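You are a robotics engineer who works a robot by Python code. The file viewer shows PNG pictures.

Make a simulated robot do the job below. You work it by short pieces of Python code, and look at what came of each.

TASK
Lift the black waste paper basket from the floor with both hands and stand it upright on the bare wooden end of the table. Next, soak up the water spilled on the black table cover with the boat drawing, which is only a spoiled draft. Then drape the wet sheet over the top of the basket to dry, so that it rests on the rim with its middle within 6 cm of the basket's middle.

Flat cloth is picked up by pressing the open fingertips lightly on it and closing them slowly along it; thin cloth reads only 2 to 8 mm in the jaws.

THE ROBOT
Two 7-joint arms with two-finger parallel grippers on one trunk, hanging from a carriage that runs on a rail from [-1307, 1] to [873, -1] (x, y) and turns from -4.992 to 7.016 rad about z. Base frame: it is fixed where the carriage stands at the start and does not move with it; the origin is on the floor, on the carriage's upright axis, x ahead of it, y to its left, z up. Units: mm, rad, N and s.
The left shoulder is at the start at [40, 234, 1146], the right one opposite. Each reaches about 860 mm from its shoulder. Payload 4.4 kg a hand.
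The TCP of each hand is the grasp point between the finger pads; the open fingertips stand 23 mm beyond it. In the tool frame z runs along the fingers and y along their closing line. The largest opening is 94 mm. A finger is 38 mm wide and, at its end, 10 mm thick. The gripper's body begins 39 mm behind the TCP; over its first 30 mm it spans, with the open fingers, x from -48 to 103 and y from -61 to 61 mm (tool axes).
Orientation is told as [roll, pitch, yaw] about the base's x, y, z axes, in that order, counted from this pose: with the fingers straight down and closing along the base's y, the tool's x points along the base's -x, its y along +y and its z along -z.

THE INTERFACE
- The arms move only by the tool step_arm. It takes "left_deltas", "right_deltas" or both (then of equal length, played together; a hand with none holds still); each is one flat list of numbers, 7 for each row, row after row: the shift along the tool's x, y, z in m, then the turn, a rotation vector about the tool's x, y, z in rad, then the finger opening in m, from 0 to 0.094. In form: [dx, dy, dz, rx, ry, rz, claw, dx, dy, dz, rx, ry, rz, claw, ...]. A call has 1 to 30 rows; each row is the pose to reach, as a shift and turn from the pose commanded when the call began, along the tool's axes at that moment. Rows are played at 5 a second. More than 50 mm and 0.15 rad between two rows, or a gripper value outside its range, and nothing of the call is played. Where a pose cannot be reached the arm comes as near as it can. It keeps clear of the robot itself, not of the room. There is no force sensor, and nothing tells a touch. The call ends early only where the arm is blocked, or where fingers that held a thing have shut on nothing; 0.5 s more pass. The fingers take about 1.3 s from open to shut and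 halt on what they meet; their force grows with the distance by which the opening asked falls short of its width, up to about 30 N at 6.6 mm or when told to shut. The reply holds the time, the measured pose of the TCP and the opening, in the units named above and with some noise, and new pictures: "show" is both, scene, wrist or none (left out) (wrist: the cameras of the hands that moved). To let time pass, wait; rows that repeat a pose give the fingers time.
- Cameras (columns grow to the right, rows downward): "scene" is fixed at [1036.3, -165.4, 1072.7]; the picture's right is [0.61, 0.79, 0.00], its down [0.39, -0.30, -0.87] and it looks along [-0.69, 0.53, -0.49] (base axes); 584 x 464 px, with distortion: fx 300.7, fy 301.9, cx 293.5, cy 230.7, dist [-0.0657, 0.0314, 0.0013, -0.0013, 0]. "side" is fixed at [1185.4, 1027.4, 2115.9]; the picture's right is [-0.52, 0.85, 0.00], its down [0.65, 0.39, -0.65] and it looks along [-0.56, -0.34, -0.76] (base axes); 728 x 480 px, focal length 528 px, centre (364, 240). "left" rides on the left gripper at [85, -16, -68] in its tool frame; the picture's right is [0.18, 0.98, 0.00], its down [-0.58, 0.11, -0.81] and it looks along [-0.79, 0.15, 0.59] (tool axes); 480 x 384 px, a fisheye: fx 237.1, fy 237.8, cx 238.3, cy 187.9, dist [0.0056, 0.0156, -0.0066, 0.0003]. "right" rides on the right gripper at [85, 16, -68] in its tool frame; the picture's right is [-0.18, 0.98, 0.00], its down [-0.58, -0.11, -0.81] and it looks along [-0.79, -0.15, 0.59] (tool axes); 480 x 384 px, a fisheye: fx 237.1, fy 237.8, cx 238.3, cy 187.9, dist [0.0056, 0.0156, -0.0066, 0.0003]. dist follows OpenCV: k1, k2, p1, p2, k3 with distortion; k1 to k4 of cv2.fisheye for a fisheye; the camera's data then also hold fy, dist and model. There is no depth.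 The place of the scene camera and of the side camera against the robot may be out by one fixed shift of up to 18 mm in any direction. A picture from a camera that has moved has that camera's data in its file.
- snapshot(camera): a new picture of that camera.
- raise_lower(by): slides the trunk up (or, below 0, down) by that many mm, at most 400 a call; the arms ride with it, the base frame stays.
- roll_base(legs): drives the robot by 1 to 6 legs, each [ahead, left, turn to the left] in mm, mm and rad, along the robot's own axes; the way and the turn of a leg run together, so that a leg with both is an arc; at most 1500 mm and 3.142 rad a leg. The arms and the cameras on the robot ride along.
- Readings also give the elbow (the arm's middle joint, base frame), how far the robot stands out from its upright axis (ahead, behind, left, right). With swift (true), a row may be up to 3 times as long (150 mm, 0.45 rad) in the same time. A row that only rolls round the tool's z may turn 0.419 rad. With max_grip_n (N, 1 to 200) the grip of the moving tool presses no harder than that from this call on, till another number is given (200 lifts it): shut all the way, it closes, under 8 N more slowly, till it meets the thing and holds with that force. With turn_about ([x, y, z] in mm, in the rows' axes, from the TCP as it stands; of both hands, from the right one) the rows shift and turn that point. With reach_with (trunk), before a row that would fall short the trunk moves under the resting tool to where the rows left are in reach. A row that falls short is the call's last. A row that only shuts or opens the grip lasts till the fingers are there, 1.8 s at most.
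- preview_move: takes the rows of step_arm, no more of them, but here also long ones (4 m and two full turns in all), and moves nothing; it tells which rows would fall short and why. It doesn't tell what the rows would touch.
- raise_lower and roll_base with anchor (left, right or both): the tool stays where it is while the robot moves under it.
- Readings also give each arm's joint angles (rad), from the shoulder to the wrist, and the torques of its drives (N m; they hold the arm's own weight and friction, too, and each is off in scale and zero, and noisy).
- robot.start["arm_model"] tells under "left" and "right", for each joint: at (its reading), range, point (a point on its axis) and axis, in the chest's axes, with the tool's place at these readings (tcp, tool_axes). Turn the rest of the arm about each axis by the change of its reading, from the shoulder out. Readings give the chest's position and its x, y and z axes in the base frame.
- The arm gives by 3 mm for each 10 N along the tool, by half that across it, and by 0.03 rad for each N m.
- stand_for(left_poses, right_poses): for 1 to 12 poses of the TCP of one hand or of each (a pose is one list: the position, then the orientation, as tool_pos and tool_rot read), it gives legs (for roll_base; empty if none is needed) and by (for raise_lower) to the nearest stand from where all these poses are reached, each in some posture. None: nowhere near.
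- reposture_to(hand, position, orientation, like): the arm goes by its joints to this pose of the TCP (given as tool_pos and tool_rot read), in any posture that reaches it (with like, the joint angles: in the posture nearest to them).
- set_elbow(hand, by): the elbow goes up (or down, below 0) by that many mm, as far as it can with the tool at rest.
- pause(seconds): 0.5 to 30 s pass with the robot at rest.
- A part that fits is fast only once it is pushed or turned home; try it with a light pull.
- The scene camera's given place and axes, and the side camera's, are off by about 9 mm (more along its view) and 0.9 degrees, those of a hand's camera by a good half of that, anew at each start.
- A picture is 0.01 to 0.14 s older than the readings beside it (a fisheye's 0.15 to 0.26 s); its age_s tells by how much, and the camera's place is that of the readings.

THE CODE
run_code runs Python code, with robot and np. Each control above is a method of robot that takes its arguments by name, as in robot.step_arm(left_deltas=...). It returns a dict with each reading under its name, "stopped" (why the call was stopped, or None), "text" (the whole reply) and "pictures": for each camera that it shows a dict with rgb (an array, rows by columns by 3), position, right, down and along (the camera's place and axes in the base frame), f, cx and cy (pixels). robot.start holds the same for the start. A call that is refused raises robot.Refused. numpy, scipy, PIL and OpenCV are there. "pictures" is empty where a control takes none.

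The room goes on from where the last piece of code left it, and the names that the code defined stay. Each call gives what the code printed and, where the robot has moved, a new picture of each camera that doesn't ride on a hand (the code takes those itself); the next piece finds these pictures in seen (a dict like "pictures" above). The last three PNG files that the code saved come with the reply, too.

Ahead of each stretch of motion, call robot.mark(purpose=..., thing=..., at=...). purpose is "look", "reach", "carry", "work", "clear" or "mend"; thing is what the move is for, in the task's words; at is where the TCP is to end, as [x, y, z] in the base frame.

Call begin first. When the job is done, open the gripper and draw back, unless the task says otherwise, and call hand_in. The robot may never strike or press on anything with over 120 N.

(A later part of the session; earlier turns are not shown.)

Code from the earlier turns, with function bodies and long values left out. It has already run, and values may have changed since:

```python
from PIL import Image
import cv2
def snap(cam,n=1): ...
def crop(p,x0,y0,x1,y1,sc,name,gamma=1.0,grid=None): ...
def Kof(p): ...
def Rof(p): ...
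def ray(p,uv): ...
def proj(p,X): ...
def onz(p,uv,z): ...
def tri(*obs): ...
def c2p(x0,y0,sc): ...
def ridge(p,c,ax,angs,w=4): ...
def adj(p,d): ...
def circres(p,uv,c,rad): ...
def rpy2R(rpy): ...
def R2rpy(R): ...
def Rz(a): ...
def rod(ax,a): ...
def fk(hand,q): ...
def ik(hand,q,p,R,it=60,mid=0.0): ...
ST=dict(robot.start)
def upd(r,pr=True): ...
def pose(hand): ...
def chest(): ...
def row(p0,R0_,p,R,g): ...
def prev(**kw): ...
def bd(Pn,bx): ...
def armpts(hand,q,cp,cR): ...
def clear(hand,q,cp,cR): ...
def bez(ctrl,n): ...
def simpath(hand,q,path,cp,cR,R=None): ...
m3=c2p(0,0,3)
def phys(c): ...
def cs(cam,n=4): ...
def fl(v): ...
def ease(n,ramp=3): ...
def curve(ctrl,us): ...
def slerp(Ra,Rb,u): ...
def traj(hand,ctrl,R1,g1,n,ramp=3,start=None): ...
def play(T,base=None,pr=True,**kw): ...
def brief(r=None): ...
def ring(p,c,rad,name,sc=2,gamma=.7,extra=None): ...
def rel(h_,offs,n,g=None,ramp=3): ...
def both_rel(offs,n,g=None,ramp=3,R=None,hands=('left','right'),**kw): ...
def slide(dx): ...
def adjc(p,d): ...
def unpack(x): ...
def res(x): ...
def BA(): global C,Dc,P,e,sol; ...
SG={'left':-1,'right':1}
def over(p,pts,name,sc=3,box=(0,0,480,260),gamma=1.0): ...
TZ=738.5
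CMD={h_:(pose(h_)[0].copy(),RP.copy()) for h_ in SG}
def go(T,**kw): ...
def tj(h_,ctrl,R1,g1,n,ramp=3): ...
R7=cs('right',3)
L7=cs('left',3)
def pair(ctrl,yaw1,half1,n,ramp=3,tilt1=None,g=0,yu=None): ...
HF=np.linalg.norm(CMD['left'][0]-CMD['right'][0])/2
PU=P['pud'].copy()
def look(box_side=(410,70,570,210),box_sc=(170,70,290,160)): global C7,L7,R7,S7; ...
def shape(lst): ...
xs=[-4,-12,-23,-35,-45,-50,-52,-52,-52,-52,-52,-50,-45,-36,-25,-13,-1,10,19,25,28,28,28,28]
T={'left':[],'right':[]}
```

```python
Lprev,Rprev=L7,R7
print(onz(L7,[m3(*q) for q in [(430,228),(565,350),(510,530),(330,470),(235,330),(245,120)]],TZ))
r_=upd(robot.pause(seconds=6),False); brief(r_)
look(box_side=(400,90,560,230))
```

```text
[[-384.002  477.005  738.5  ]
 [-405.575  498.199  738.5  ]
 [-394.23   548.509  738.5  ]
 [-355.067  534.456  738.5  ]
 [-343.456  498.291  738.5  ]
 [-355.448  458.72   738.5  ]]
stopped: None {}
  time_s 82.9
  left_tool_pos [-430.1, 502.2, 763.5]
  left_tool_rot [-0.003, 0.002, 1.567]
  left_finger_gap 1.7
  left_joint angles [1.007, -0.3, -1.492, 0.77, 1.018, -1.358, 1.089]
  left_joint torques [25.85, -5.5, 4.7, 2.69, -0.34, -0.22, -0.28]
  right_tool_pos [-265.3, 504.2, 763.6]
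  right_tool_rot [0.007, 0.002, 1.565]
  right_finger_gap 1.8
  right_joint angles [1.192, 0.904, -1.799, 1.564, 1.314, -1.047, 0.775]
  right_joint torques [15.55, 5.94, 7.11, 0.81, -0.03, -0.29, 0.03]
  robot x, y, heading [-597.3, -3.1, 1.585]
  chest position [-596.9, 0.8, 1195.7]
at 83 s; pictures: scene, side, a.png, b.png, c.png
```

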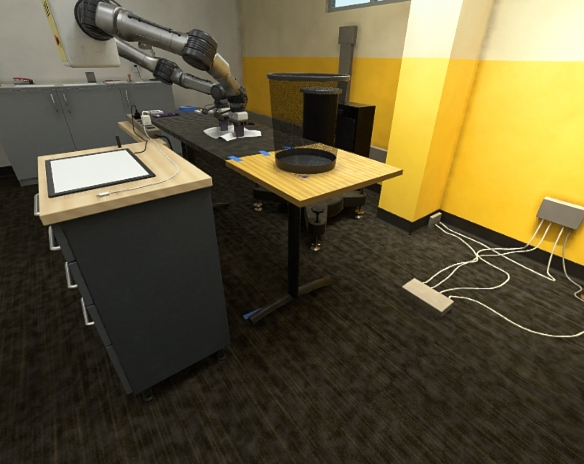

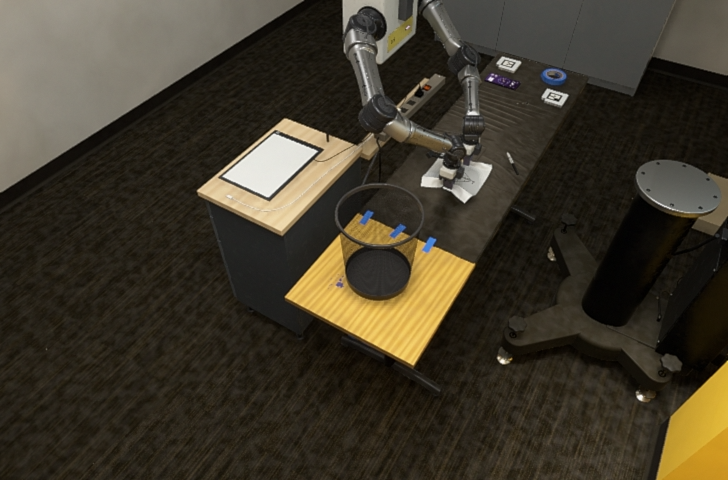

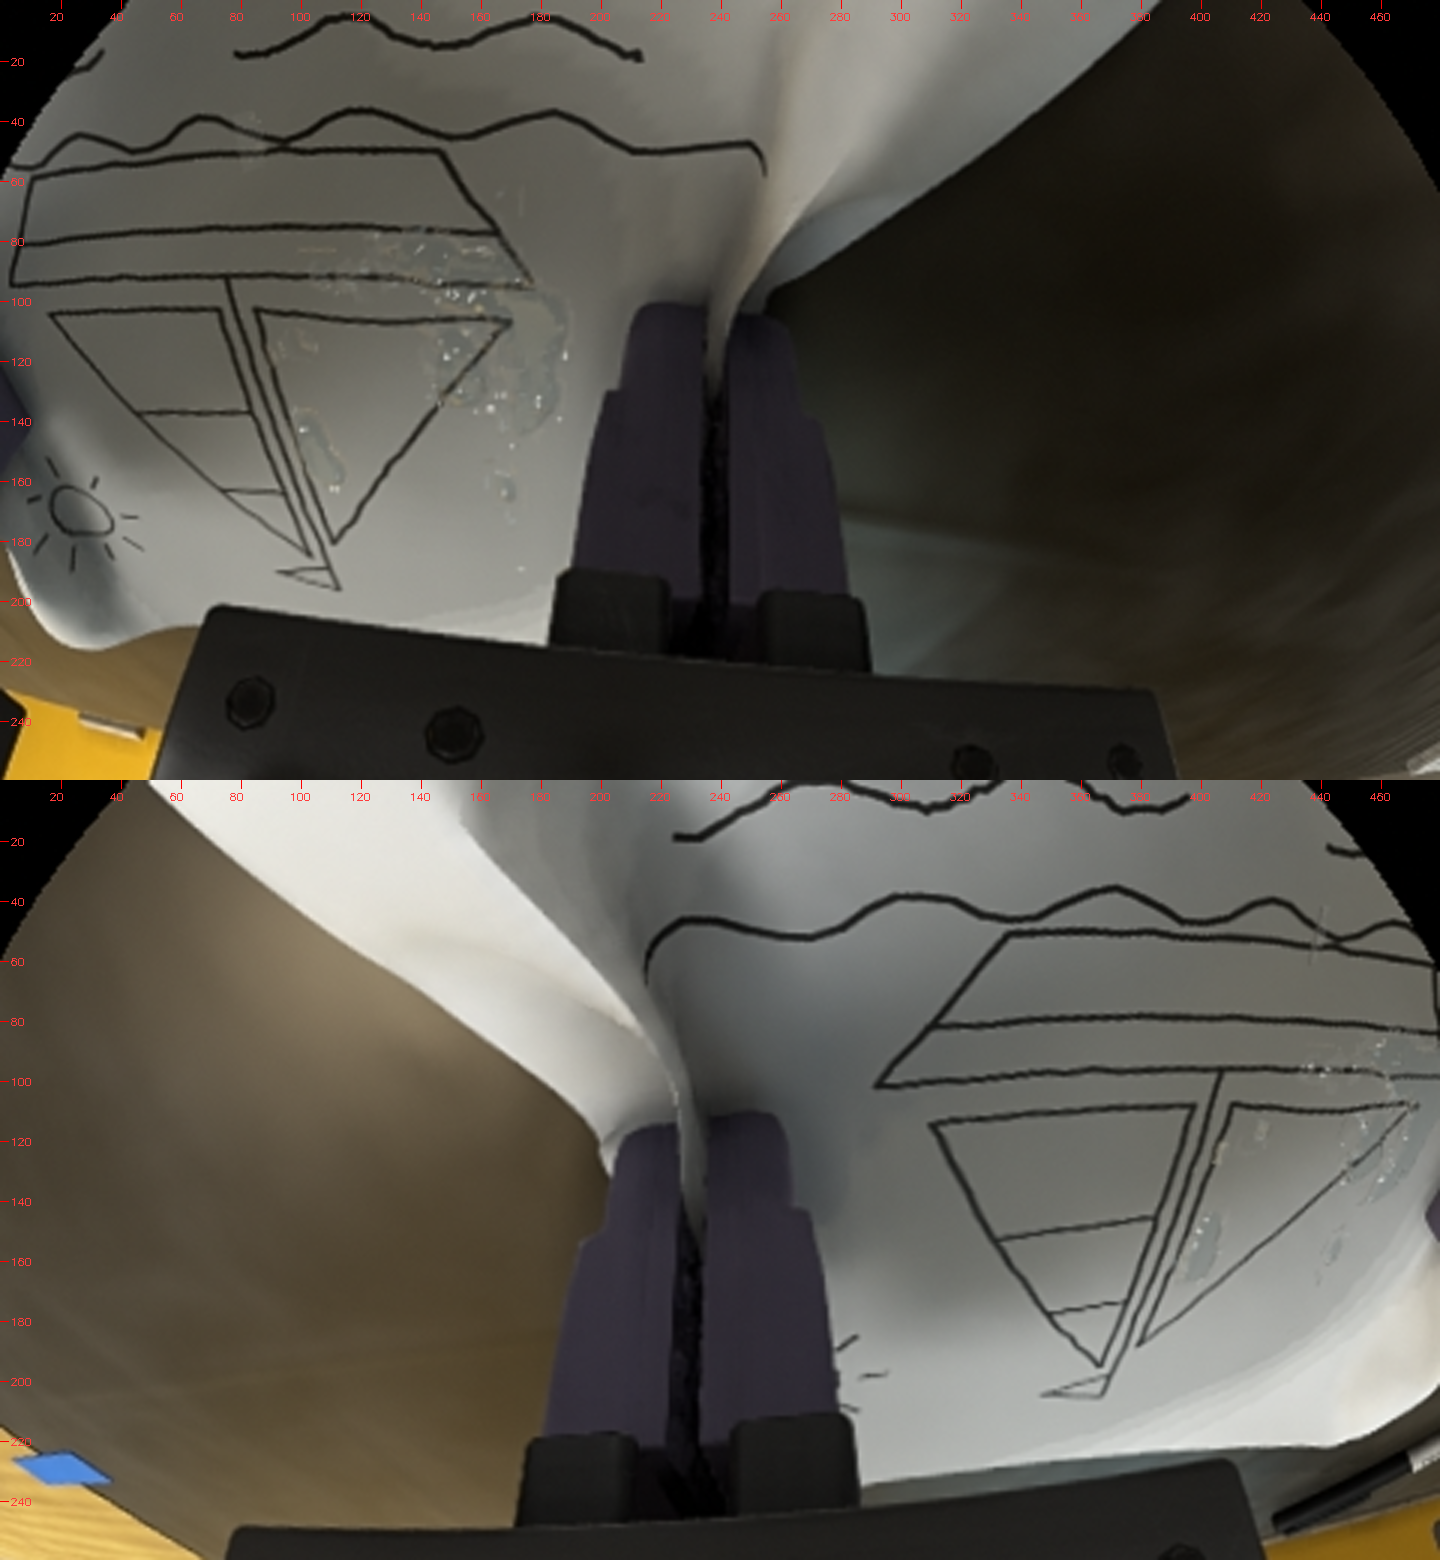

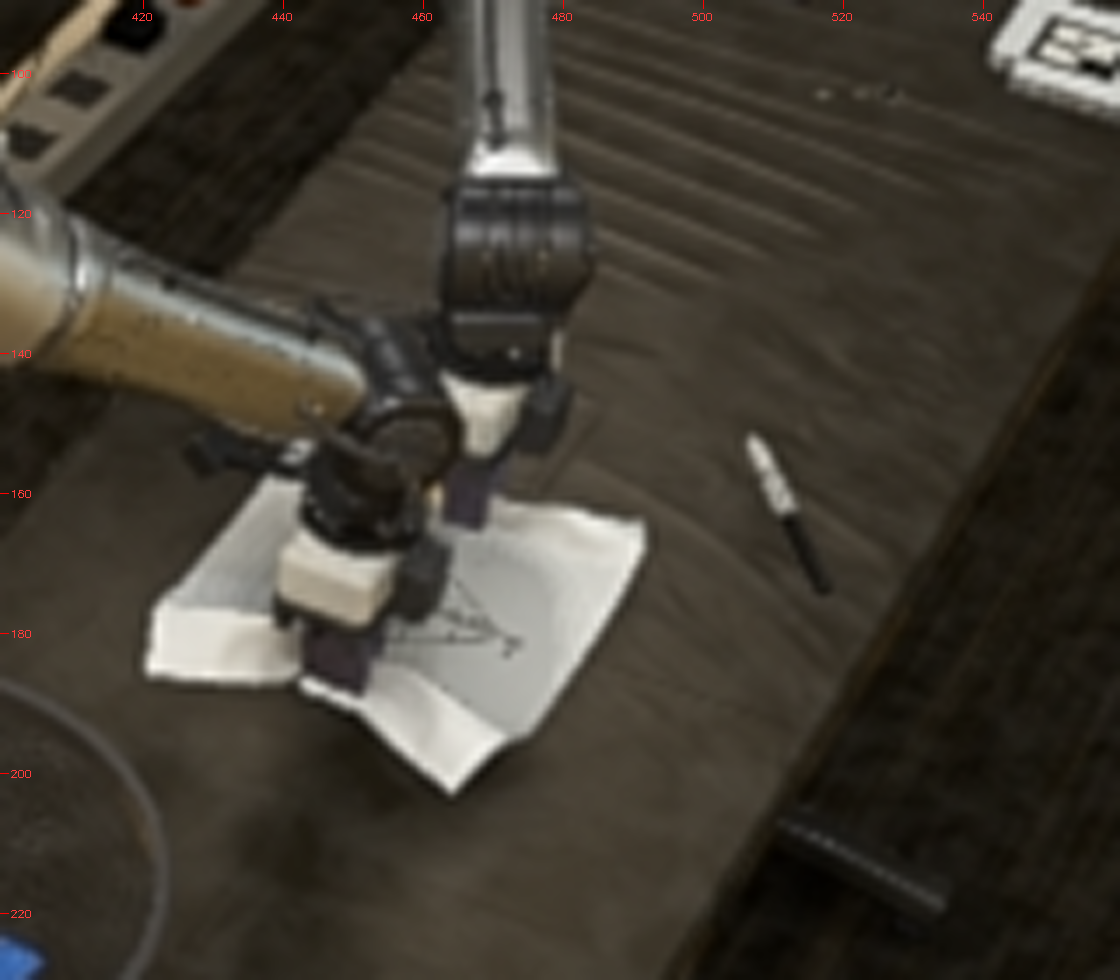

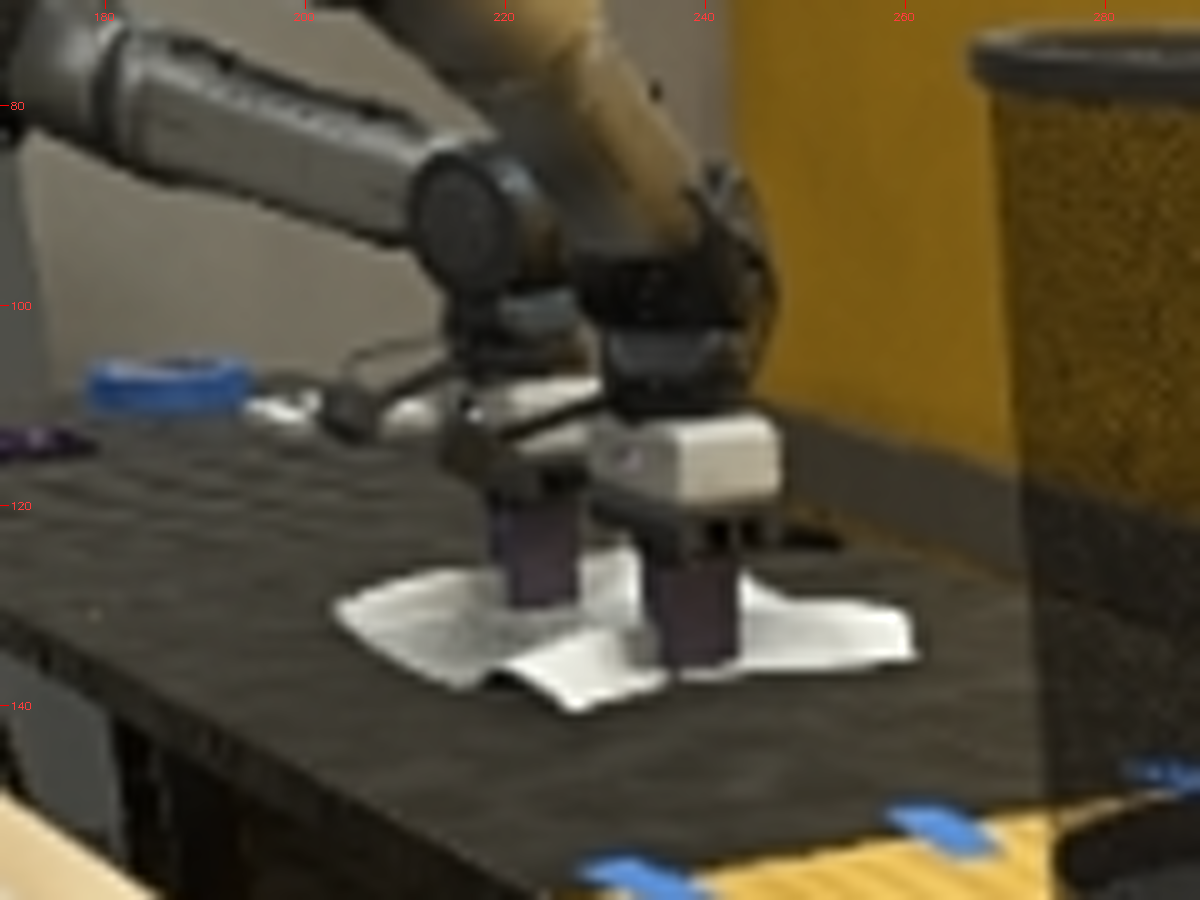

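```python
c0=(CMD['left'][0]+CMD['right'][0])/2; HF2=np.linalg.norm(CMD['left'][0]-CMD['right'][0])/2
robot.mark(purpose='work',thing='water spilled on the black table cover',at=fl(CMD['right'][0]+[130,0,50]))
r_=go(pair([c0+[0,0,50]],np.pi/2,HF2,5,ramp=2),pr=False)
def carry_base(fn,**kw):
    old={h_:pose(h_) for h_ in SG}; r=upd(fn(**kw),False)
    for h_ in SG:
        p,R=pose(h_); CMD[h_]=(p+(CMD[h_][0]-old[h_][0]),R@old[h_][1].T@CMD[h_][1])
    return r
r_=carry_base(robot.roll_base,legs=[slide(130)]); brief(r_)
look(box_side=(390,90,550,230),box_sc=(180,70,300,160))
```

```text
left meas-cmd [-0.8  0.7  1.3]
right meas-cmd [-1.8  0.5  0.1]
stopped: None {}
  time_s 86.0
  left_tool_pos [-299.9, 503.4, 813.7]
  left_tool_rot [-0.004, 0.001, 1.569]
  left_finger_gap 1.7
  left_joint angles [1.075, -0.248, -1.478, 0.932, 1.061, -1.452, 1.168]
  left_joint torques [28.02, -4.26, 5.81, 2.4, -0.34, -0.48, -0.28]
  right_tool_pos [-136.5, 503.4, 813.4]
  right_tool_rot [0.005, -0.001, 1.568]
  right_finger_gap 1.8
  right_joint angles [1.281, 0.958, -1.798, 1.665, 1.347, -1.126, 0.794]
  right_joint torques [16.55, 4.75, 8.58, 1.0, 0.1, -0.27, 0.0]
  robot x, y, heading [-468.1, -4.0, 1.589]
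  chest position [-466.1, 1.1, 1195.5]
at 86 s; pictures: scene, side, a.png, b.png, c.png
```

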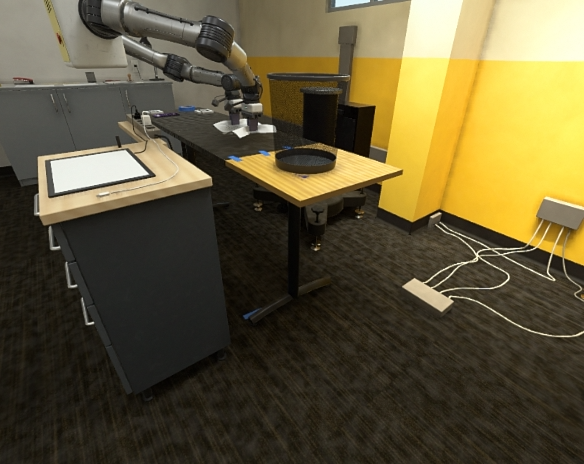

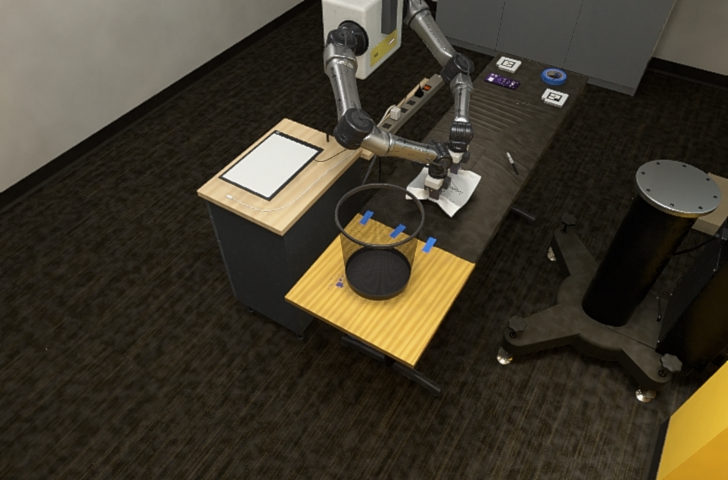

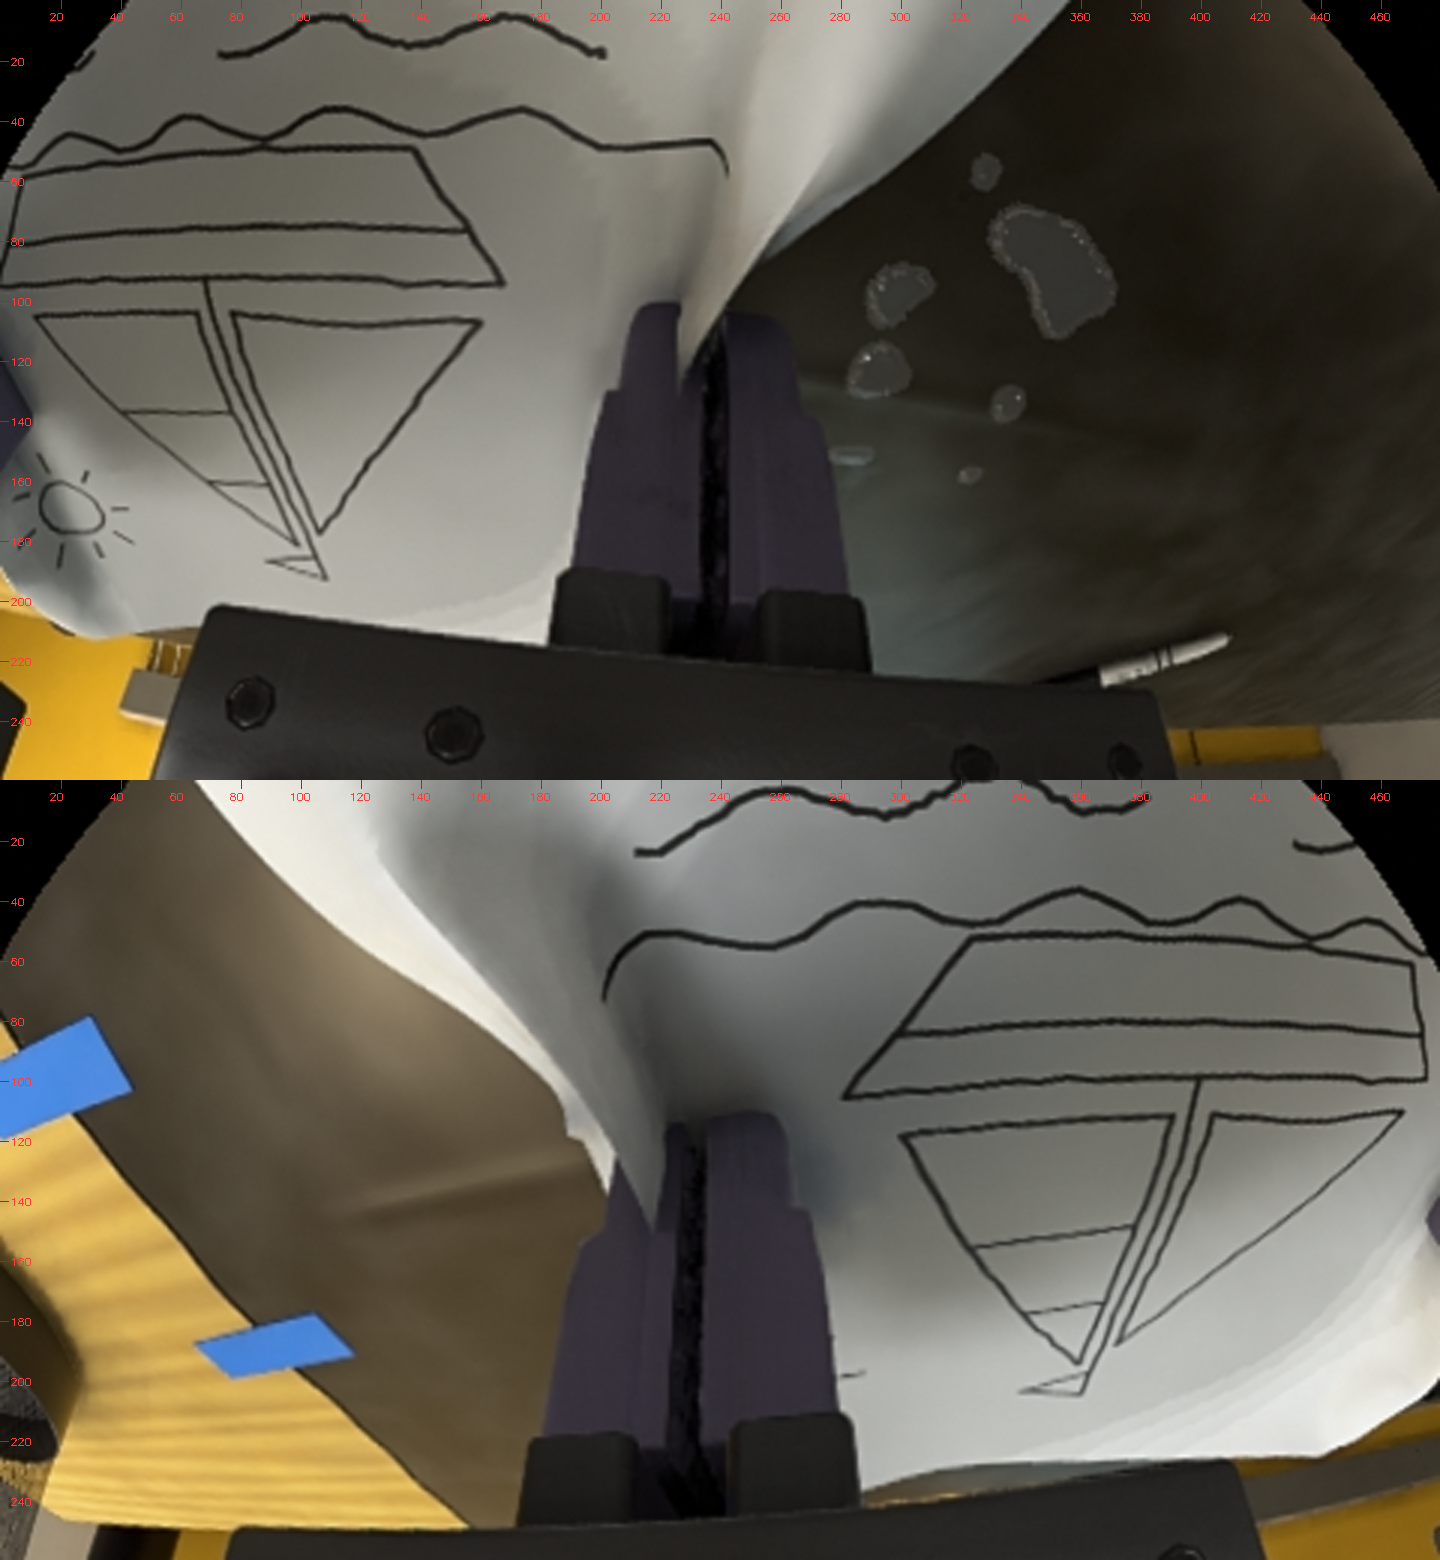

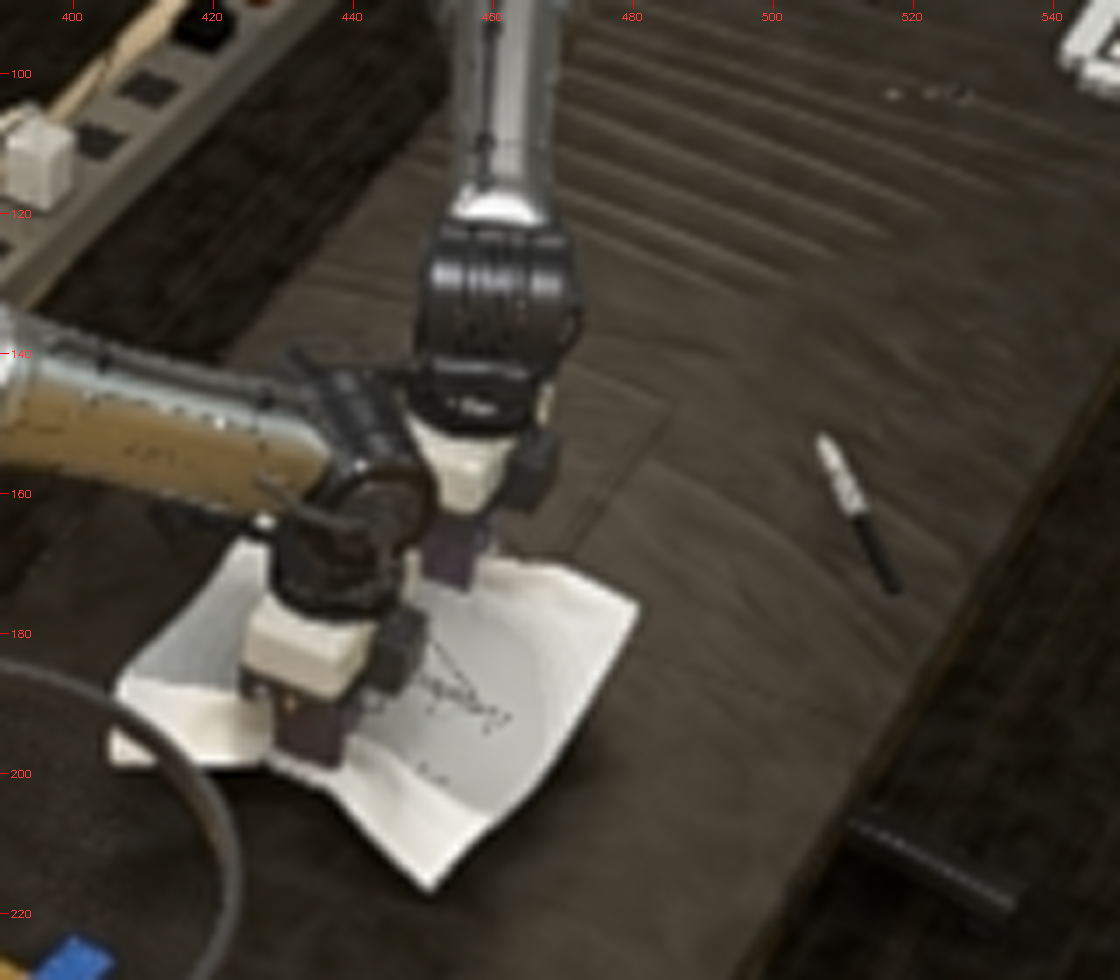

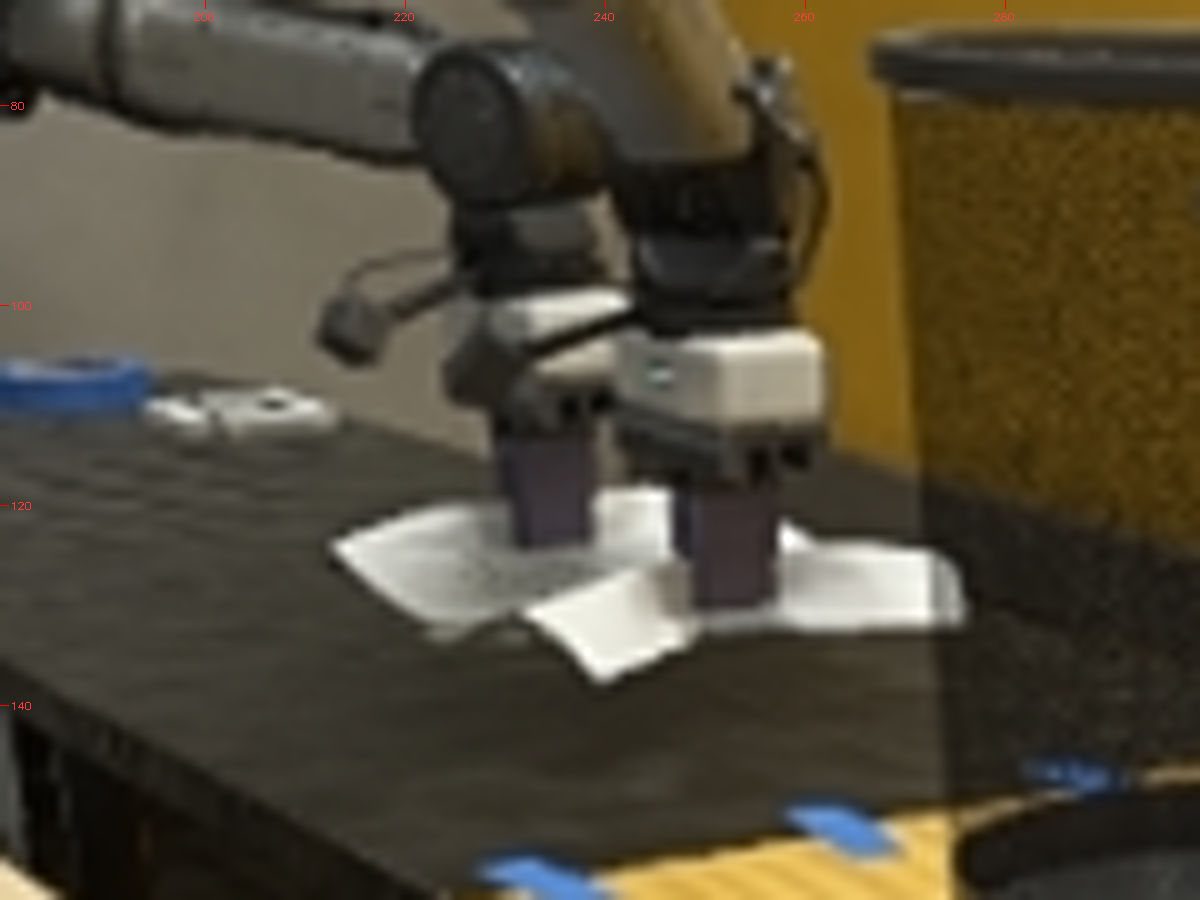

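```python
def ortho(p,x0,x1,y0,y1,z,sc=4,gamma=1.,lo=0,hi=255,grid=20,org=(0,0)):
    xs=np.arange(x0,x1,1/sc); ys=np.arange(y1,y0,-1/sc); Xg,Yg=np.meshgrid(xs+org[0],ys+org[1])
    uv=proj(p,np.c_[Xg.ravel(),Yg.ravel(),np.full(Xg.size,z)]).astype(np.float32)
    a_=cv2.remap(p['rgb'],uv[:,0].reshape(Xg.shape),uv[:,1].reshape(Xg.shape),cv2.INTER_CUBIC)
    a_=np.ascontiguousarray((255*np.clip((a_.astype(float)-lo)/(hi-lo),0,1)**gamma).astype(np.uint8))
    for x in range(int(np.ceil(x0/grid)*grid),x1,grid):
        X_=int((x-x0)*sc); cv2.putText(a_,str(x),(X_-14,12),0,0.38,(255,60,60),1)
        for y in range(int(np.ceil(y0/grid)*grid),y1,grid): cv2.circle(a_,(X_,int((y1-y)*sc)),1,(255,0,0),-1)
    for y in range(int(np.ceil(y0/grid)*grid),y1,grid): cv2.putText(a_,str(y),(2,int((y1-y)*sc)+4),0,0.38,(255,60,60),1)
    return a_
Image.fromarray(ortho(L7,-480,-300,420,600,738,5,1,0,130)).save('a.png')
c=(pose('left')[0]+pose('right')[0])/2
Image.fromarray(ortho(S7,-150,150,-140,140,c[2]-25,3,1,100,240,org=c[:2])).save('b.png')
Image.fromarray(np.hstack([ortho(q,-150,150,-140,140,c[2]-26,2.5,1,50,220,org=c[:2]) for q in (L7,R7)])).save('c.png')
```

```text
at 86 s; pictures: a.png, b.png, c.png
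```

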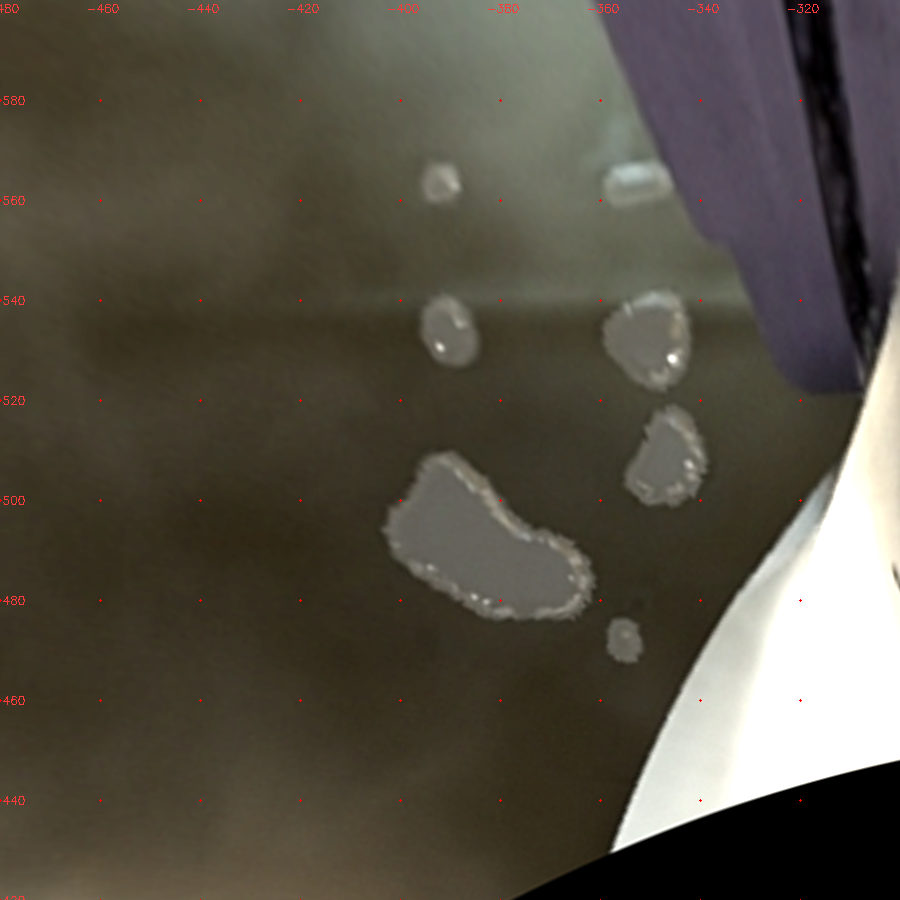

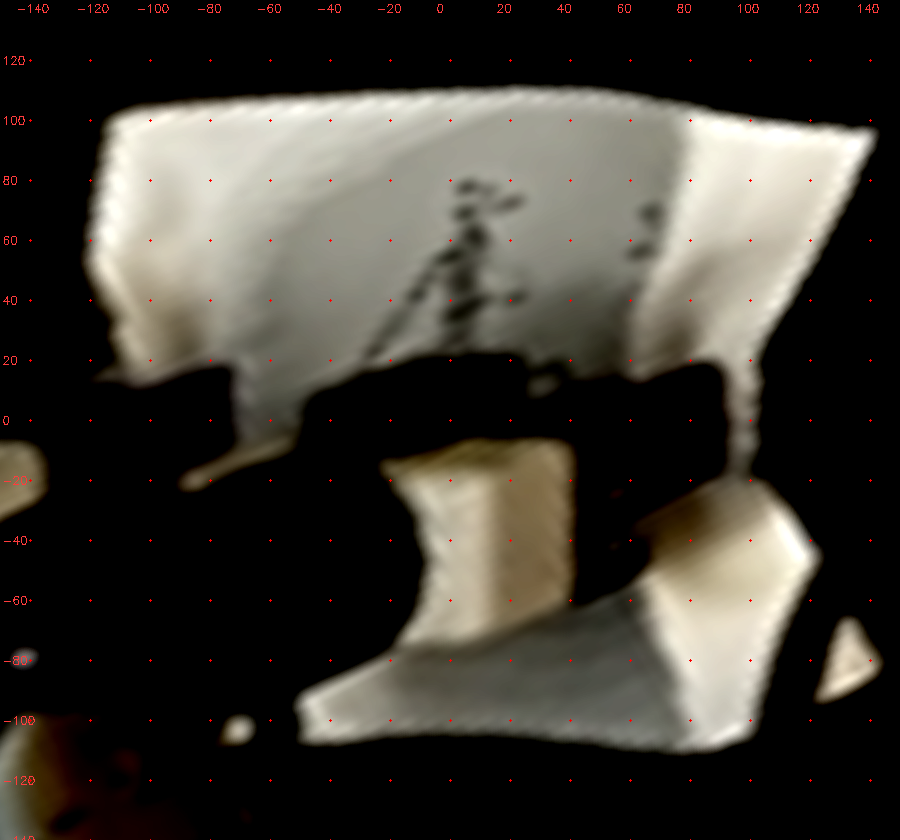

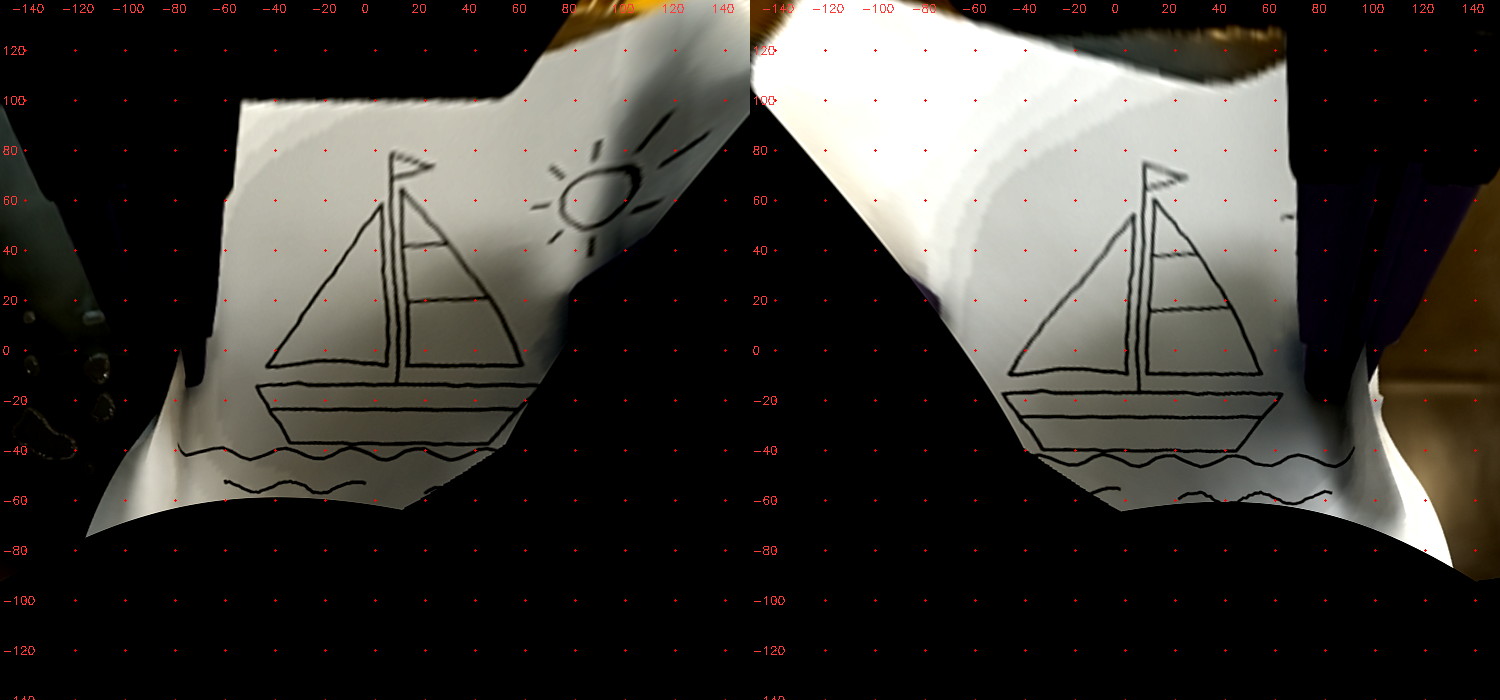

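```python
c0=(CMD['left'][0]+CMD['right'][0])/2; HF2=np.linalg.norm(CMD['left'][0]-CMD['right'][0])/2; print(c0,HF2,CMD)
ZW=763.0
def via_left(pts):
    dv=CMD['right'][0]-CMD['left'][0]
    return {'left':[(np.array(p,float),CMD['left'][1],0) for p in pts],'right':[(np.array(p,float)+dv,CMD['right'][1],0) for p in pts]}
pts=[(-301,502,806),(-305,499,792),(-310,496,777),(-316,494,767),(-322,493,ZW)]+[(x,492,ZW) for x in np.arange(-328,-392,-6.)]
T=via_left(pts)
print(prev(left=[(np.array(p),CMD['left'][1]) for p in [pts[4],pts[-1],(-410,528,ZW),(-338,528,ZW),(-345,560,ZW)]]))
robot.mark(purpose='work',thing='water spilled on the black table cover',at=fl(pts[-1]))
r_=go(T)
look(box_side=(390,90,550,230),box_sc=(180,70,300,160))
```

```text
[-216.932  502.844  812.85 ] 82.21212023016078 {'left': (array([-299.143,  502.744,  812.45 ]), array([[ 0.002, -1.   , -0.001],
       [-1.   , -0.002,  0.001],
       [-0.001,  0.001, -1.   ]])), 'right': (array([-134.721,  502.944,  813.25 ]), array([[ 0.003, -1.   ,  0.004],
       [-1.   , -0.003,  0.003],
       [-0.003, -0.004, -1.   ]]))}
every row is in reach
stopped: None {"left joints allow a turn about the tool's z of": [4.189, -2.269], "right joints allow a turn about the tool's z of": [2.094, -4.014]}
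  time_s 89.5
  left_tool_pos [-389.9, 492.9, 765.0]
  left_tool_rot [-0.002, 0.001, 1.569]
  left_finger_gap 1.7
  left_joint angles [0.995, 0.002, -1.515, 1.192, 1.016, -1.41, 1.199]
  left_joint torques [25.79, -3.57, 7.29, 2.55, -0.21, -0.27, -0.23]
  right_tool_pos [-226.2, 492.8, 765.1]
  right_tool_rot [0.005, -0.001, 1.568]
  right_finger_gap 1.8
  right_joint angles [1.192, 0.77, -1.81, 1.646, 1.23, -1.101, 1.009]
  right_joint torques [17.26, 3.91, 8.19, 1.79, 0.2, 0.01, 0.06]
  robot x, y, heading [-467.6, -4.0, 1.589]
  chest position [-468.6, 0.5, 1196.0]
left meas-cmd [-1.9  0.9  2. ]
right meas-cmd [-2.6  0.6  1.3]
at 89 s; pictures: scene, side, a.png, b.png, c.png
```

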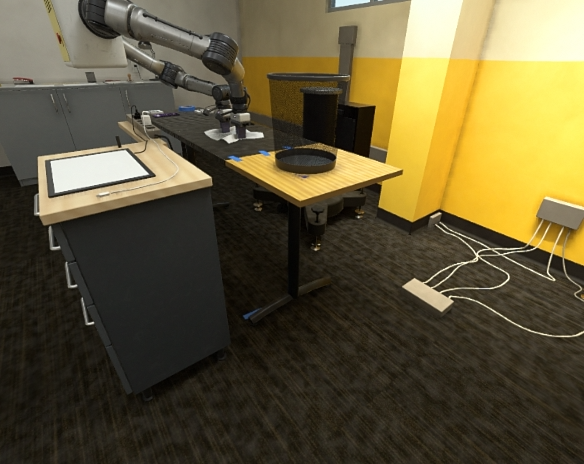

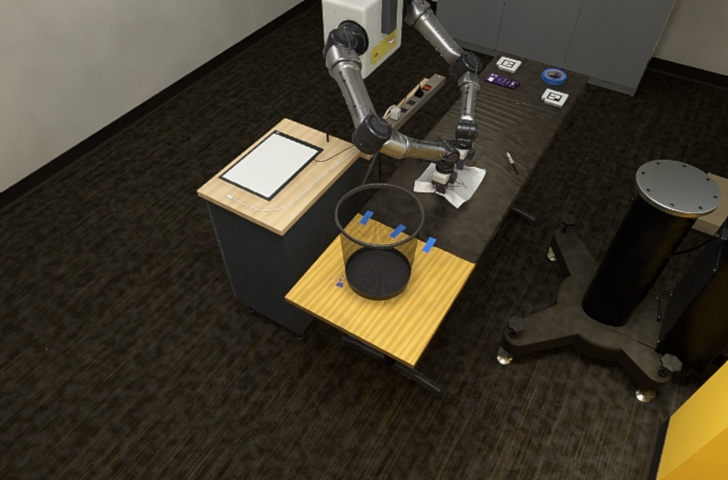

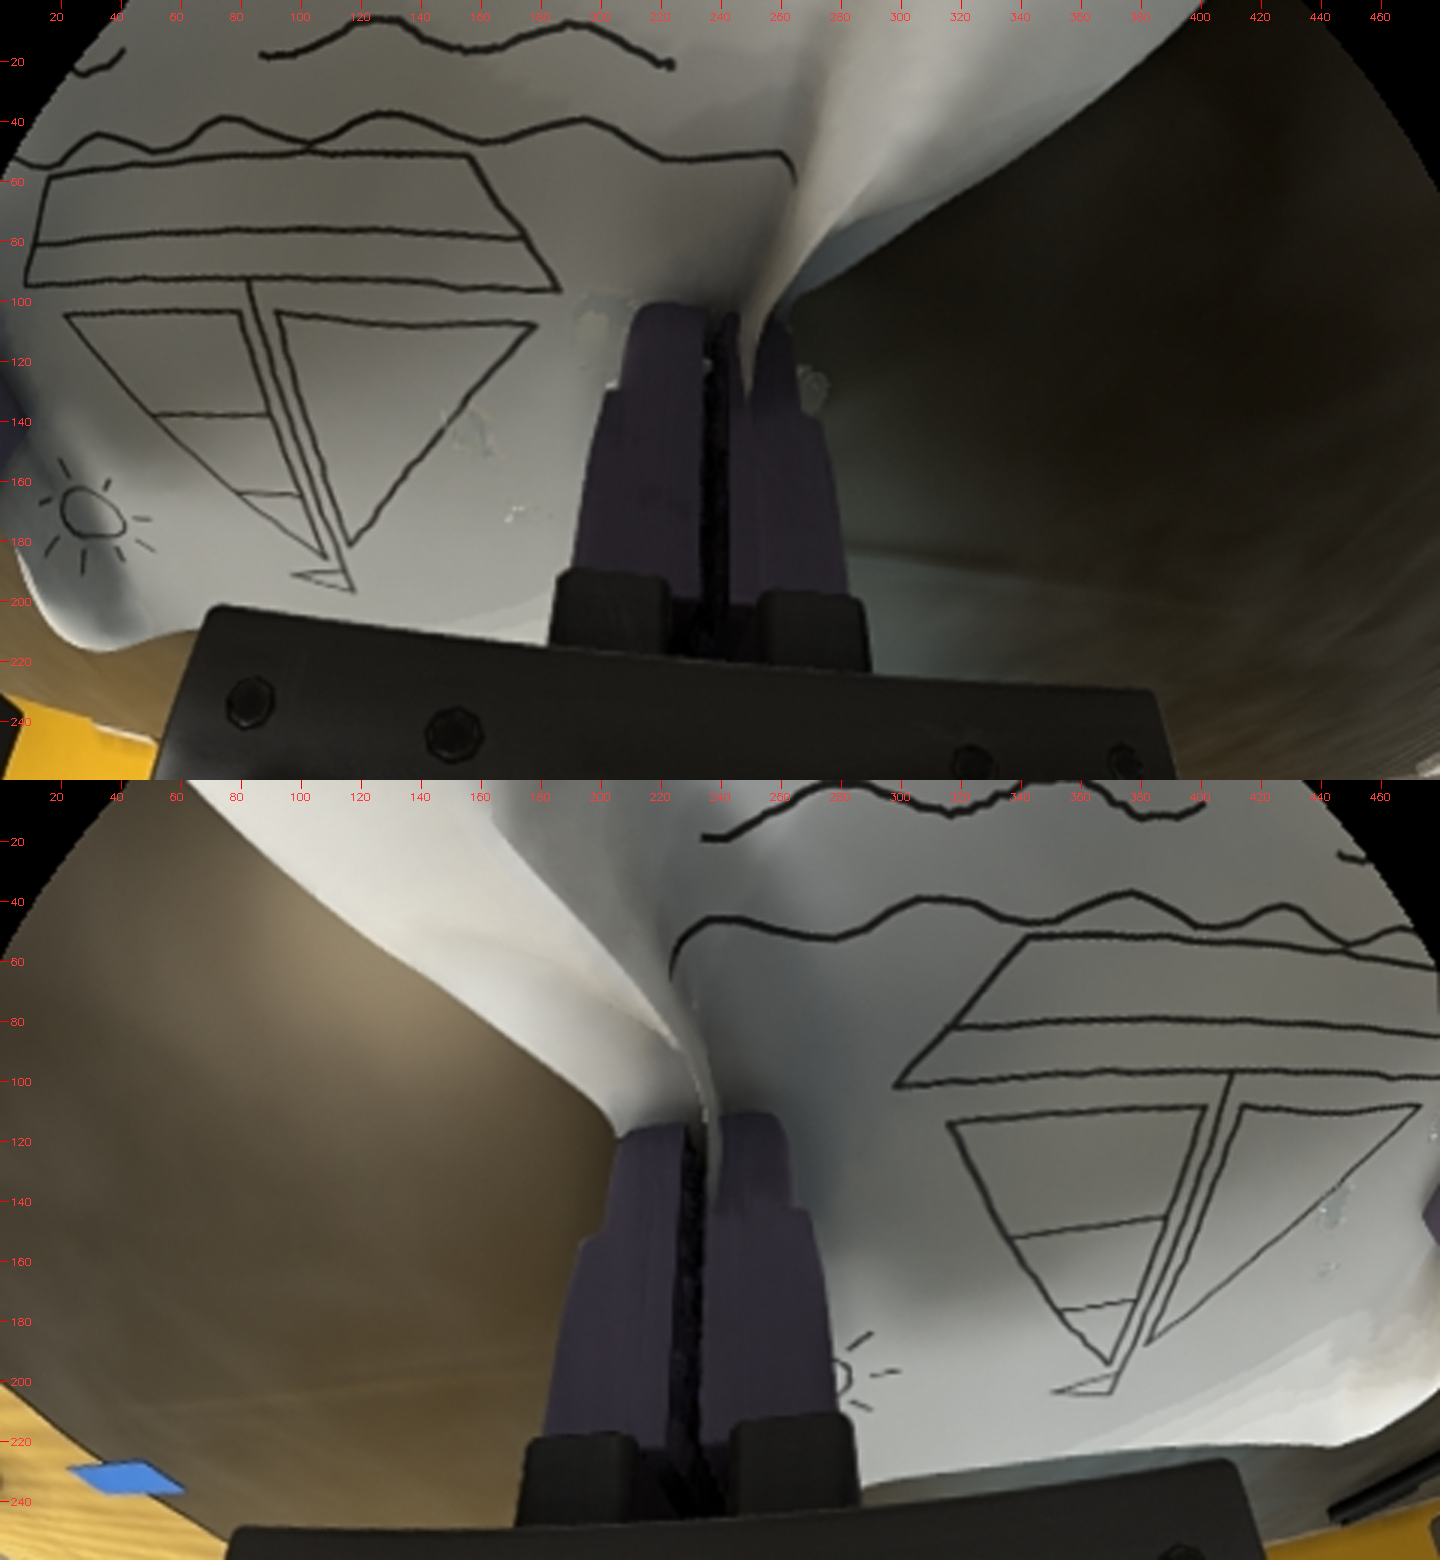

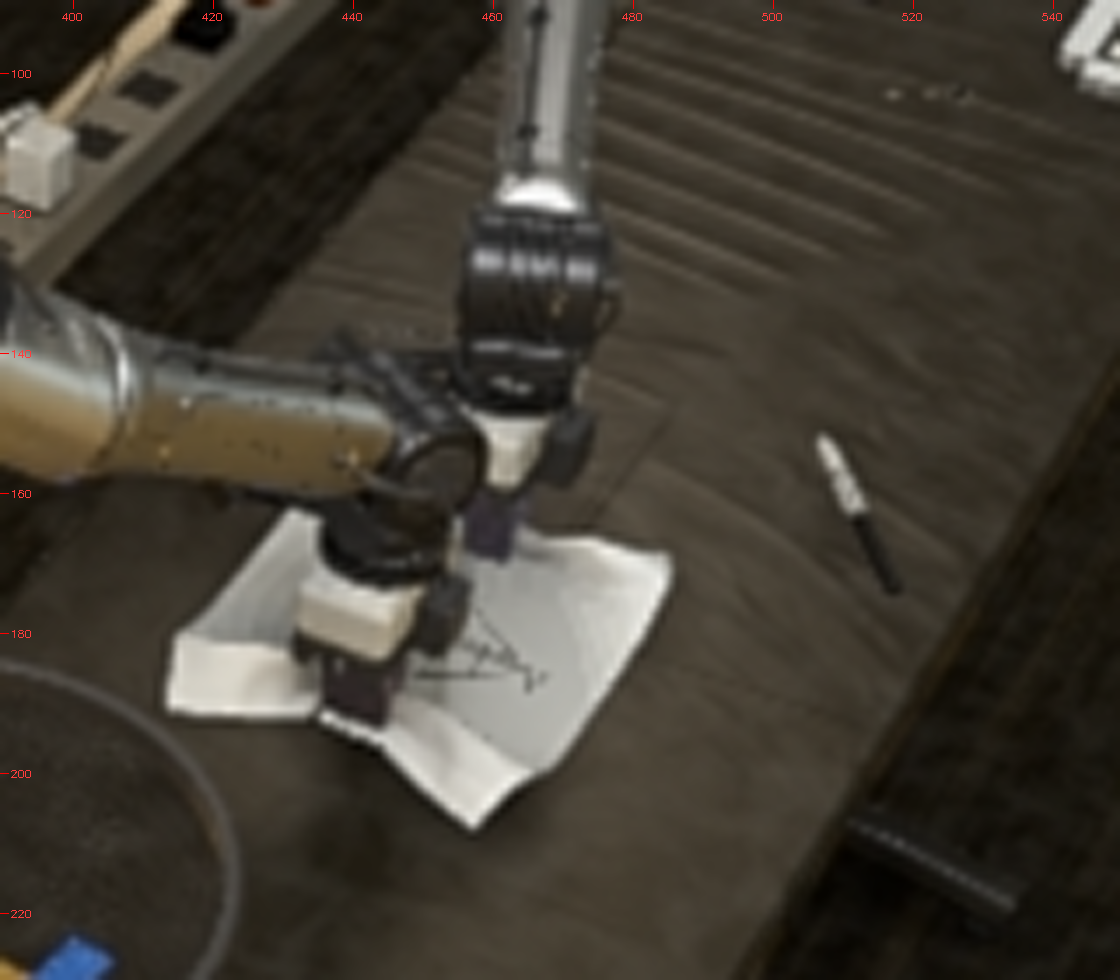

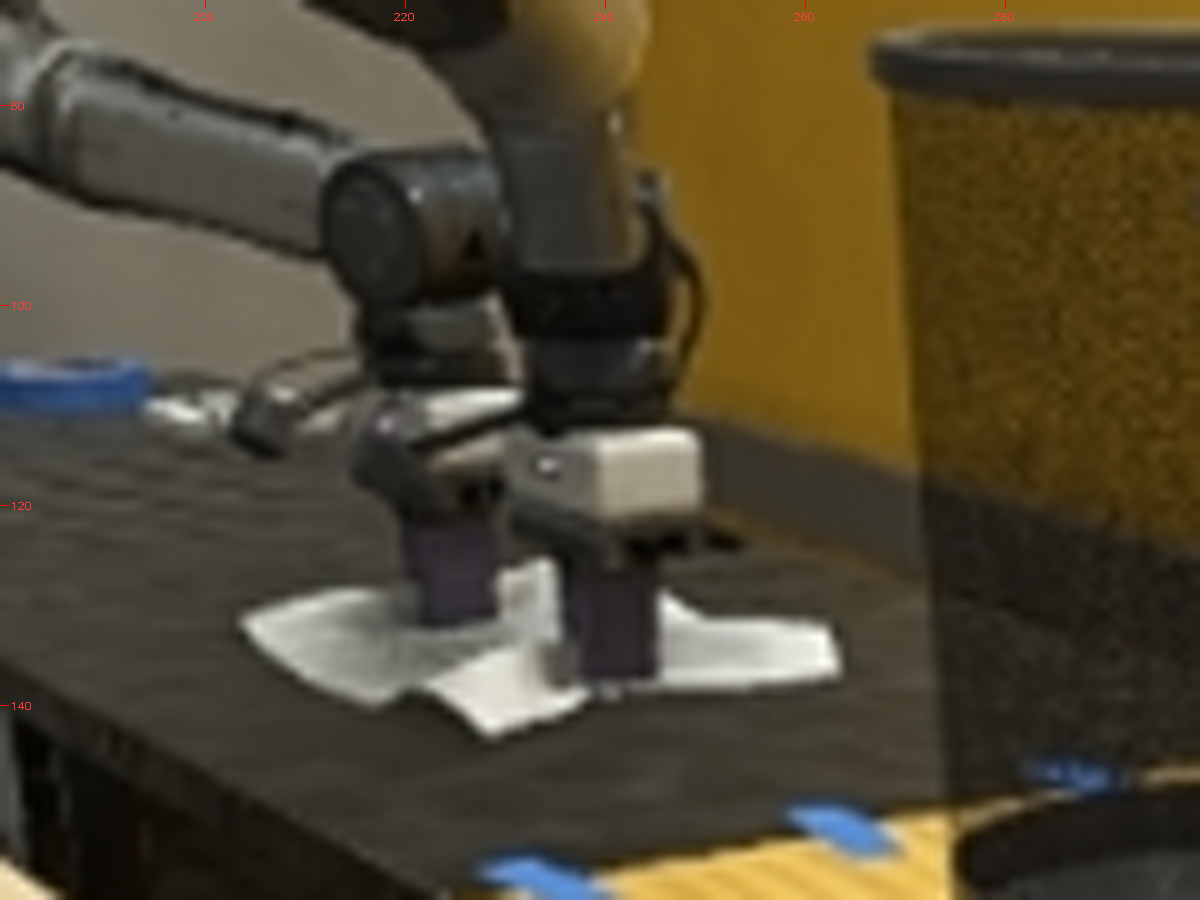

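```python
def sheetmap(name='b.png',prevS=None):
    c=(pose('left')[0]+pose('right')[0])/2
    im=ortho(S7,-150,150,-140,140,c[2]-25,2.5,1,100,240,org=c[:2])
    Image.fromarray(im if prevS is None else np.hstack([prevS,im])).save(name); return im
M0=sheetmap(); Lprev=L7
r_=upd(robot.pause(seconds=4),False); print(ST['left_tool_pos'],ST['right_tool_pos'])
R7=cs('right',3); L7=cs('left',3); S7=cs('side',6)
Image.fromarray(np.vstack([crop(L7,0,0,480,260,3,'a.png',1,20),crop(R7,0,0,480,260,3,'a.png',1,20)])).save('a.png')
M1=sheetmap(prevS=M0)
```

```text
[-389.6, 492.8, 765.0] [-225.9, 492.8, 765.2]
at 93 s; pictures: scene, side, a.png, b.png
```

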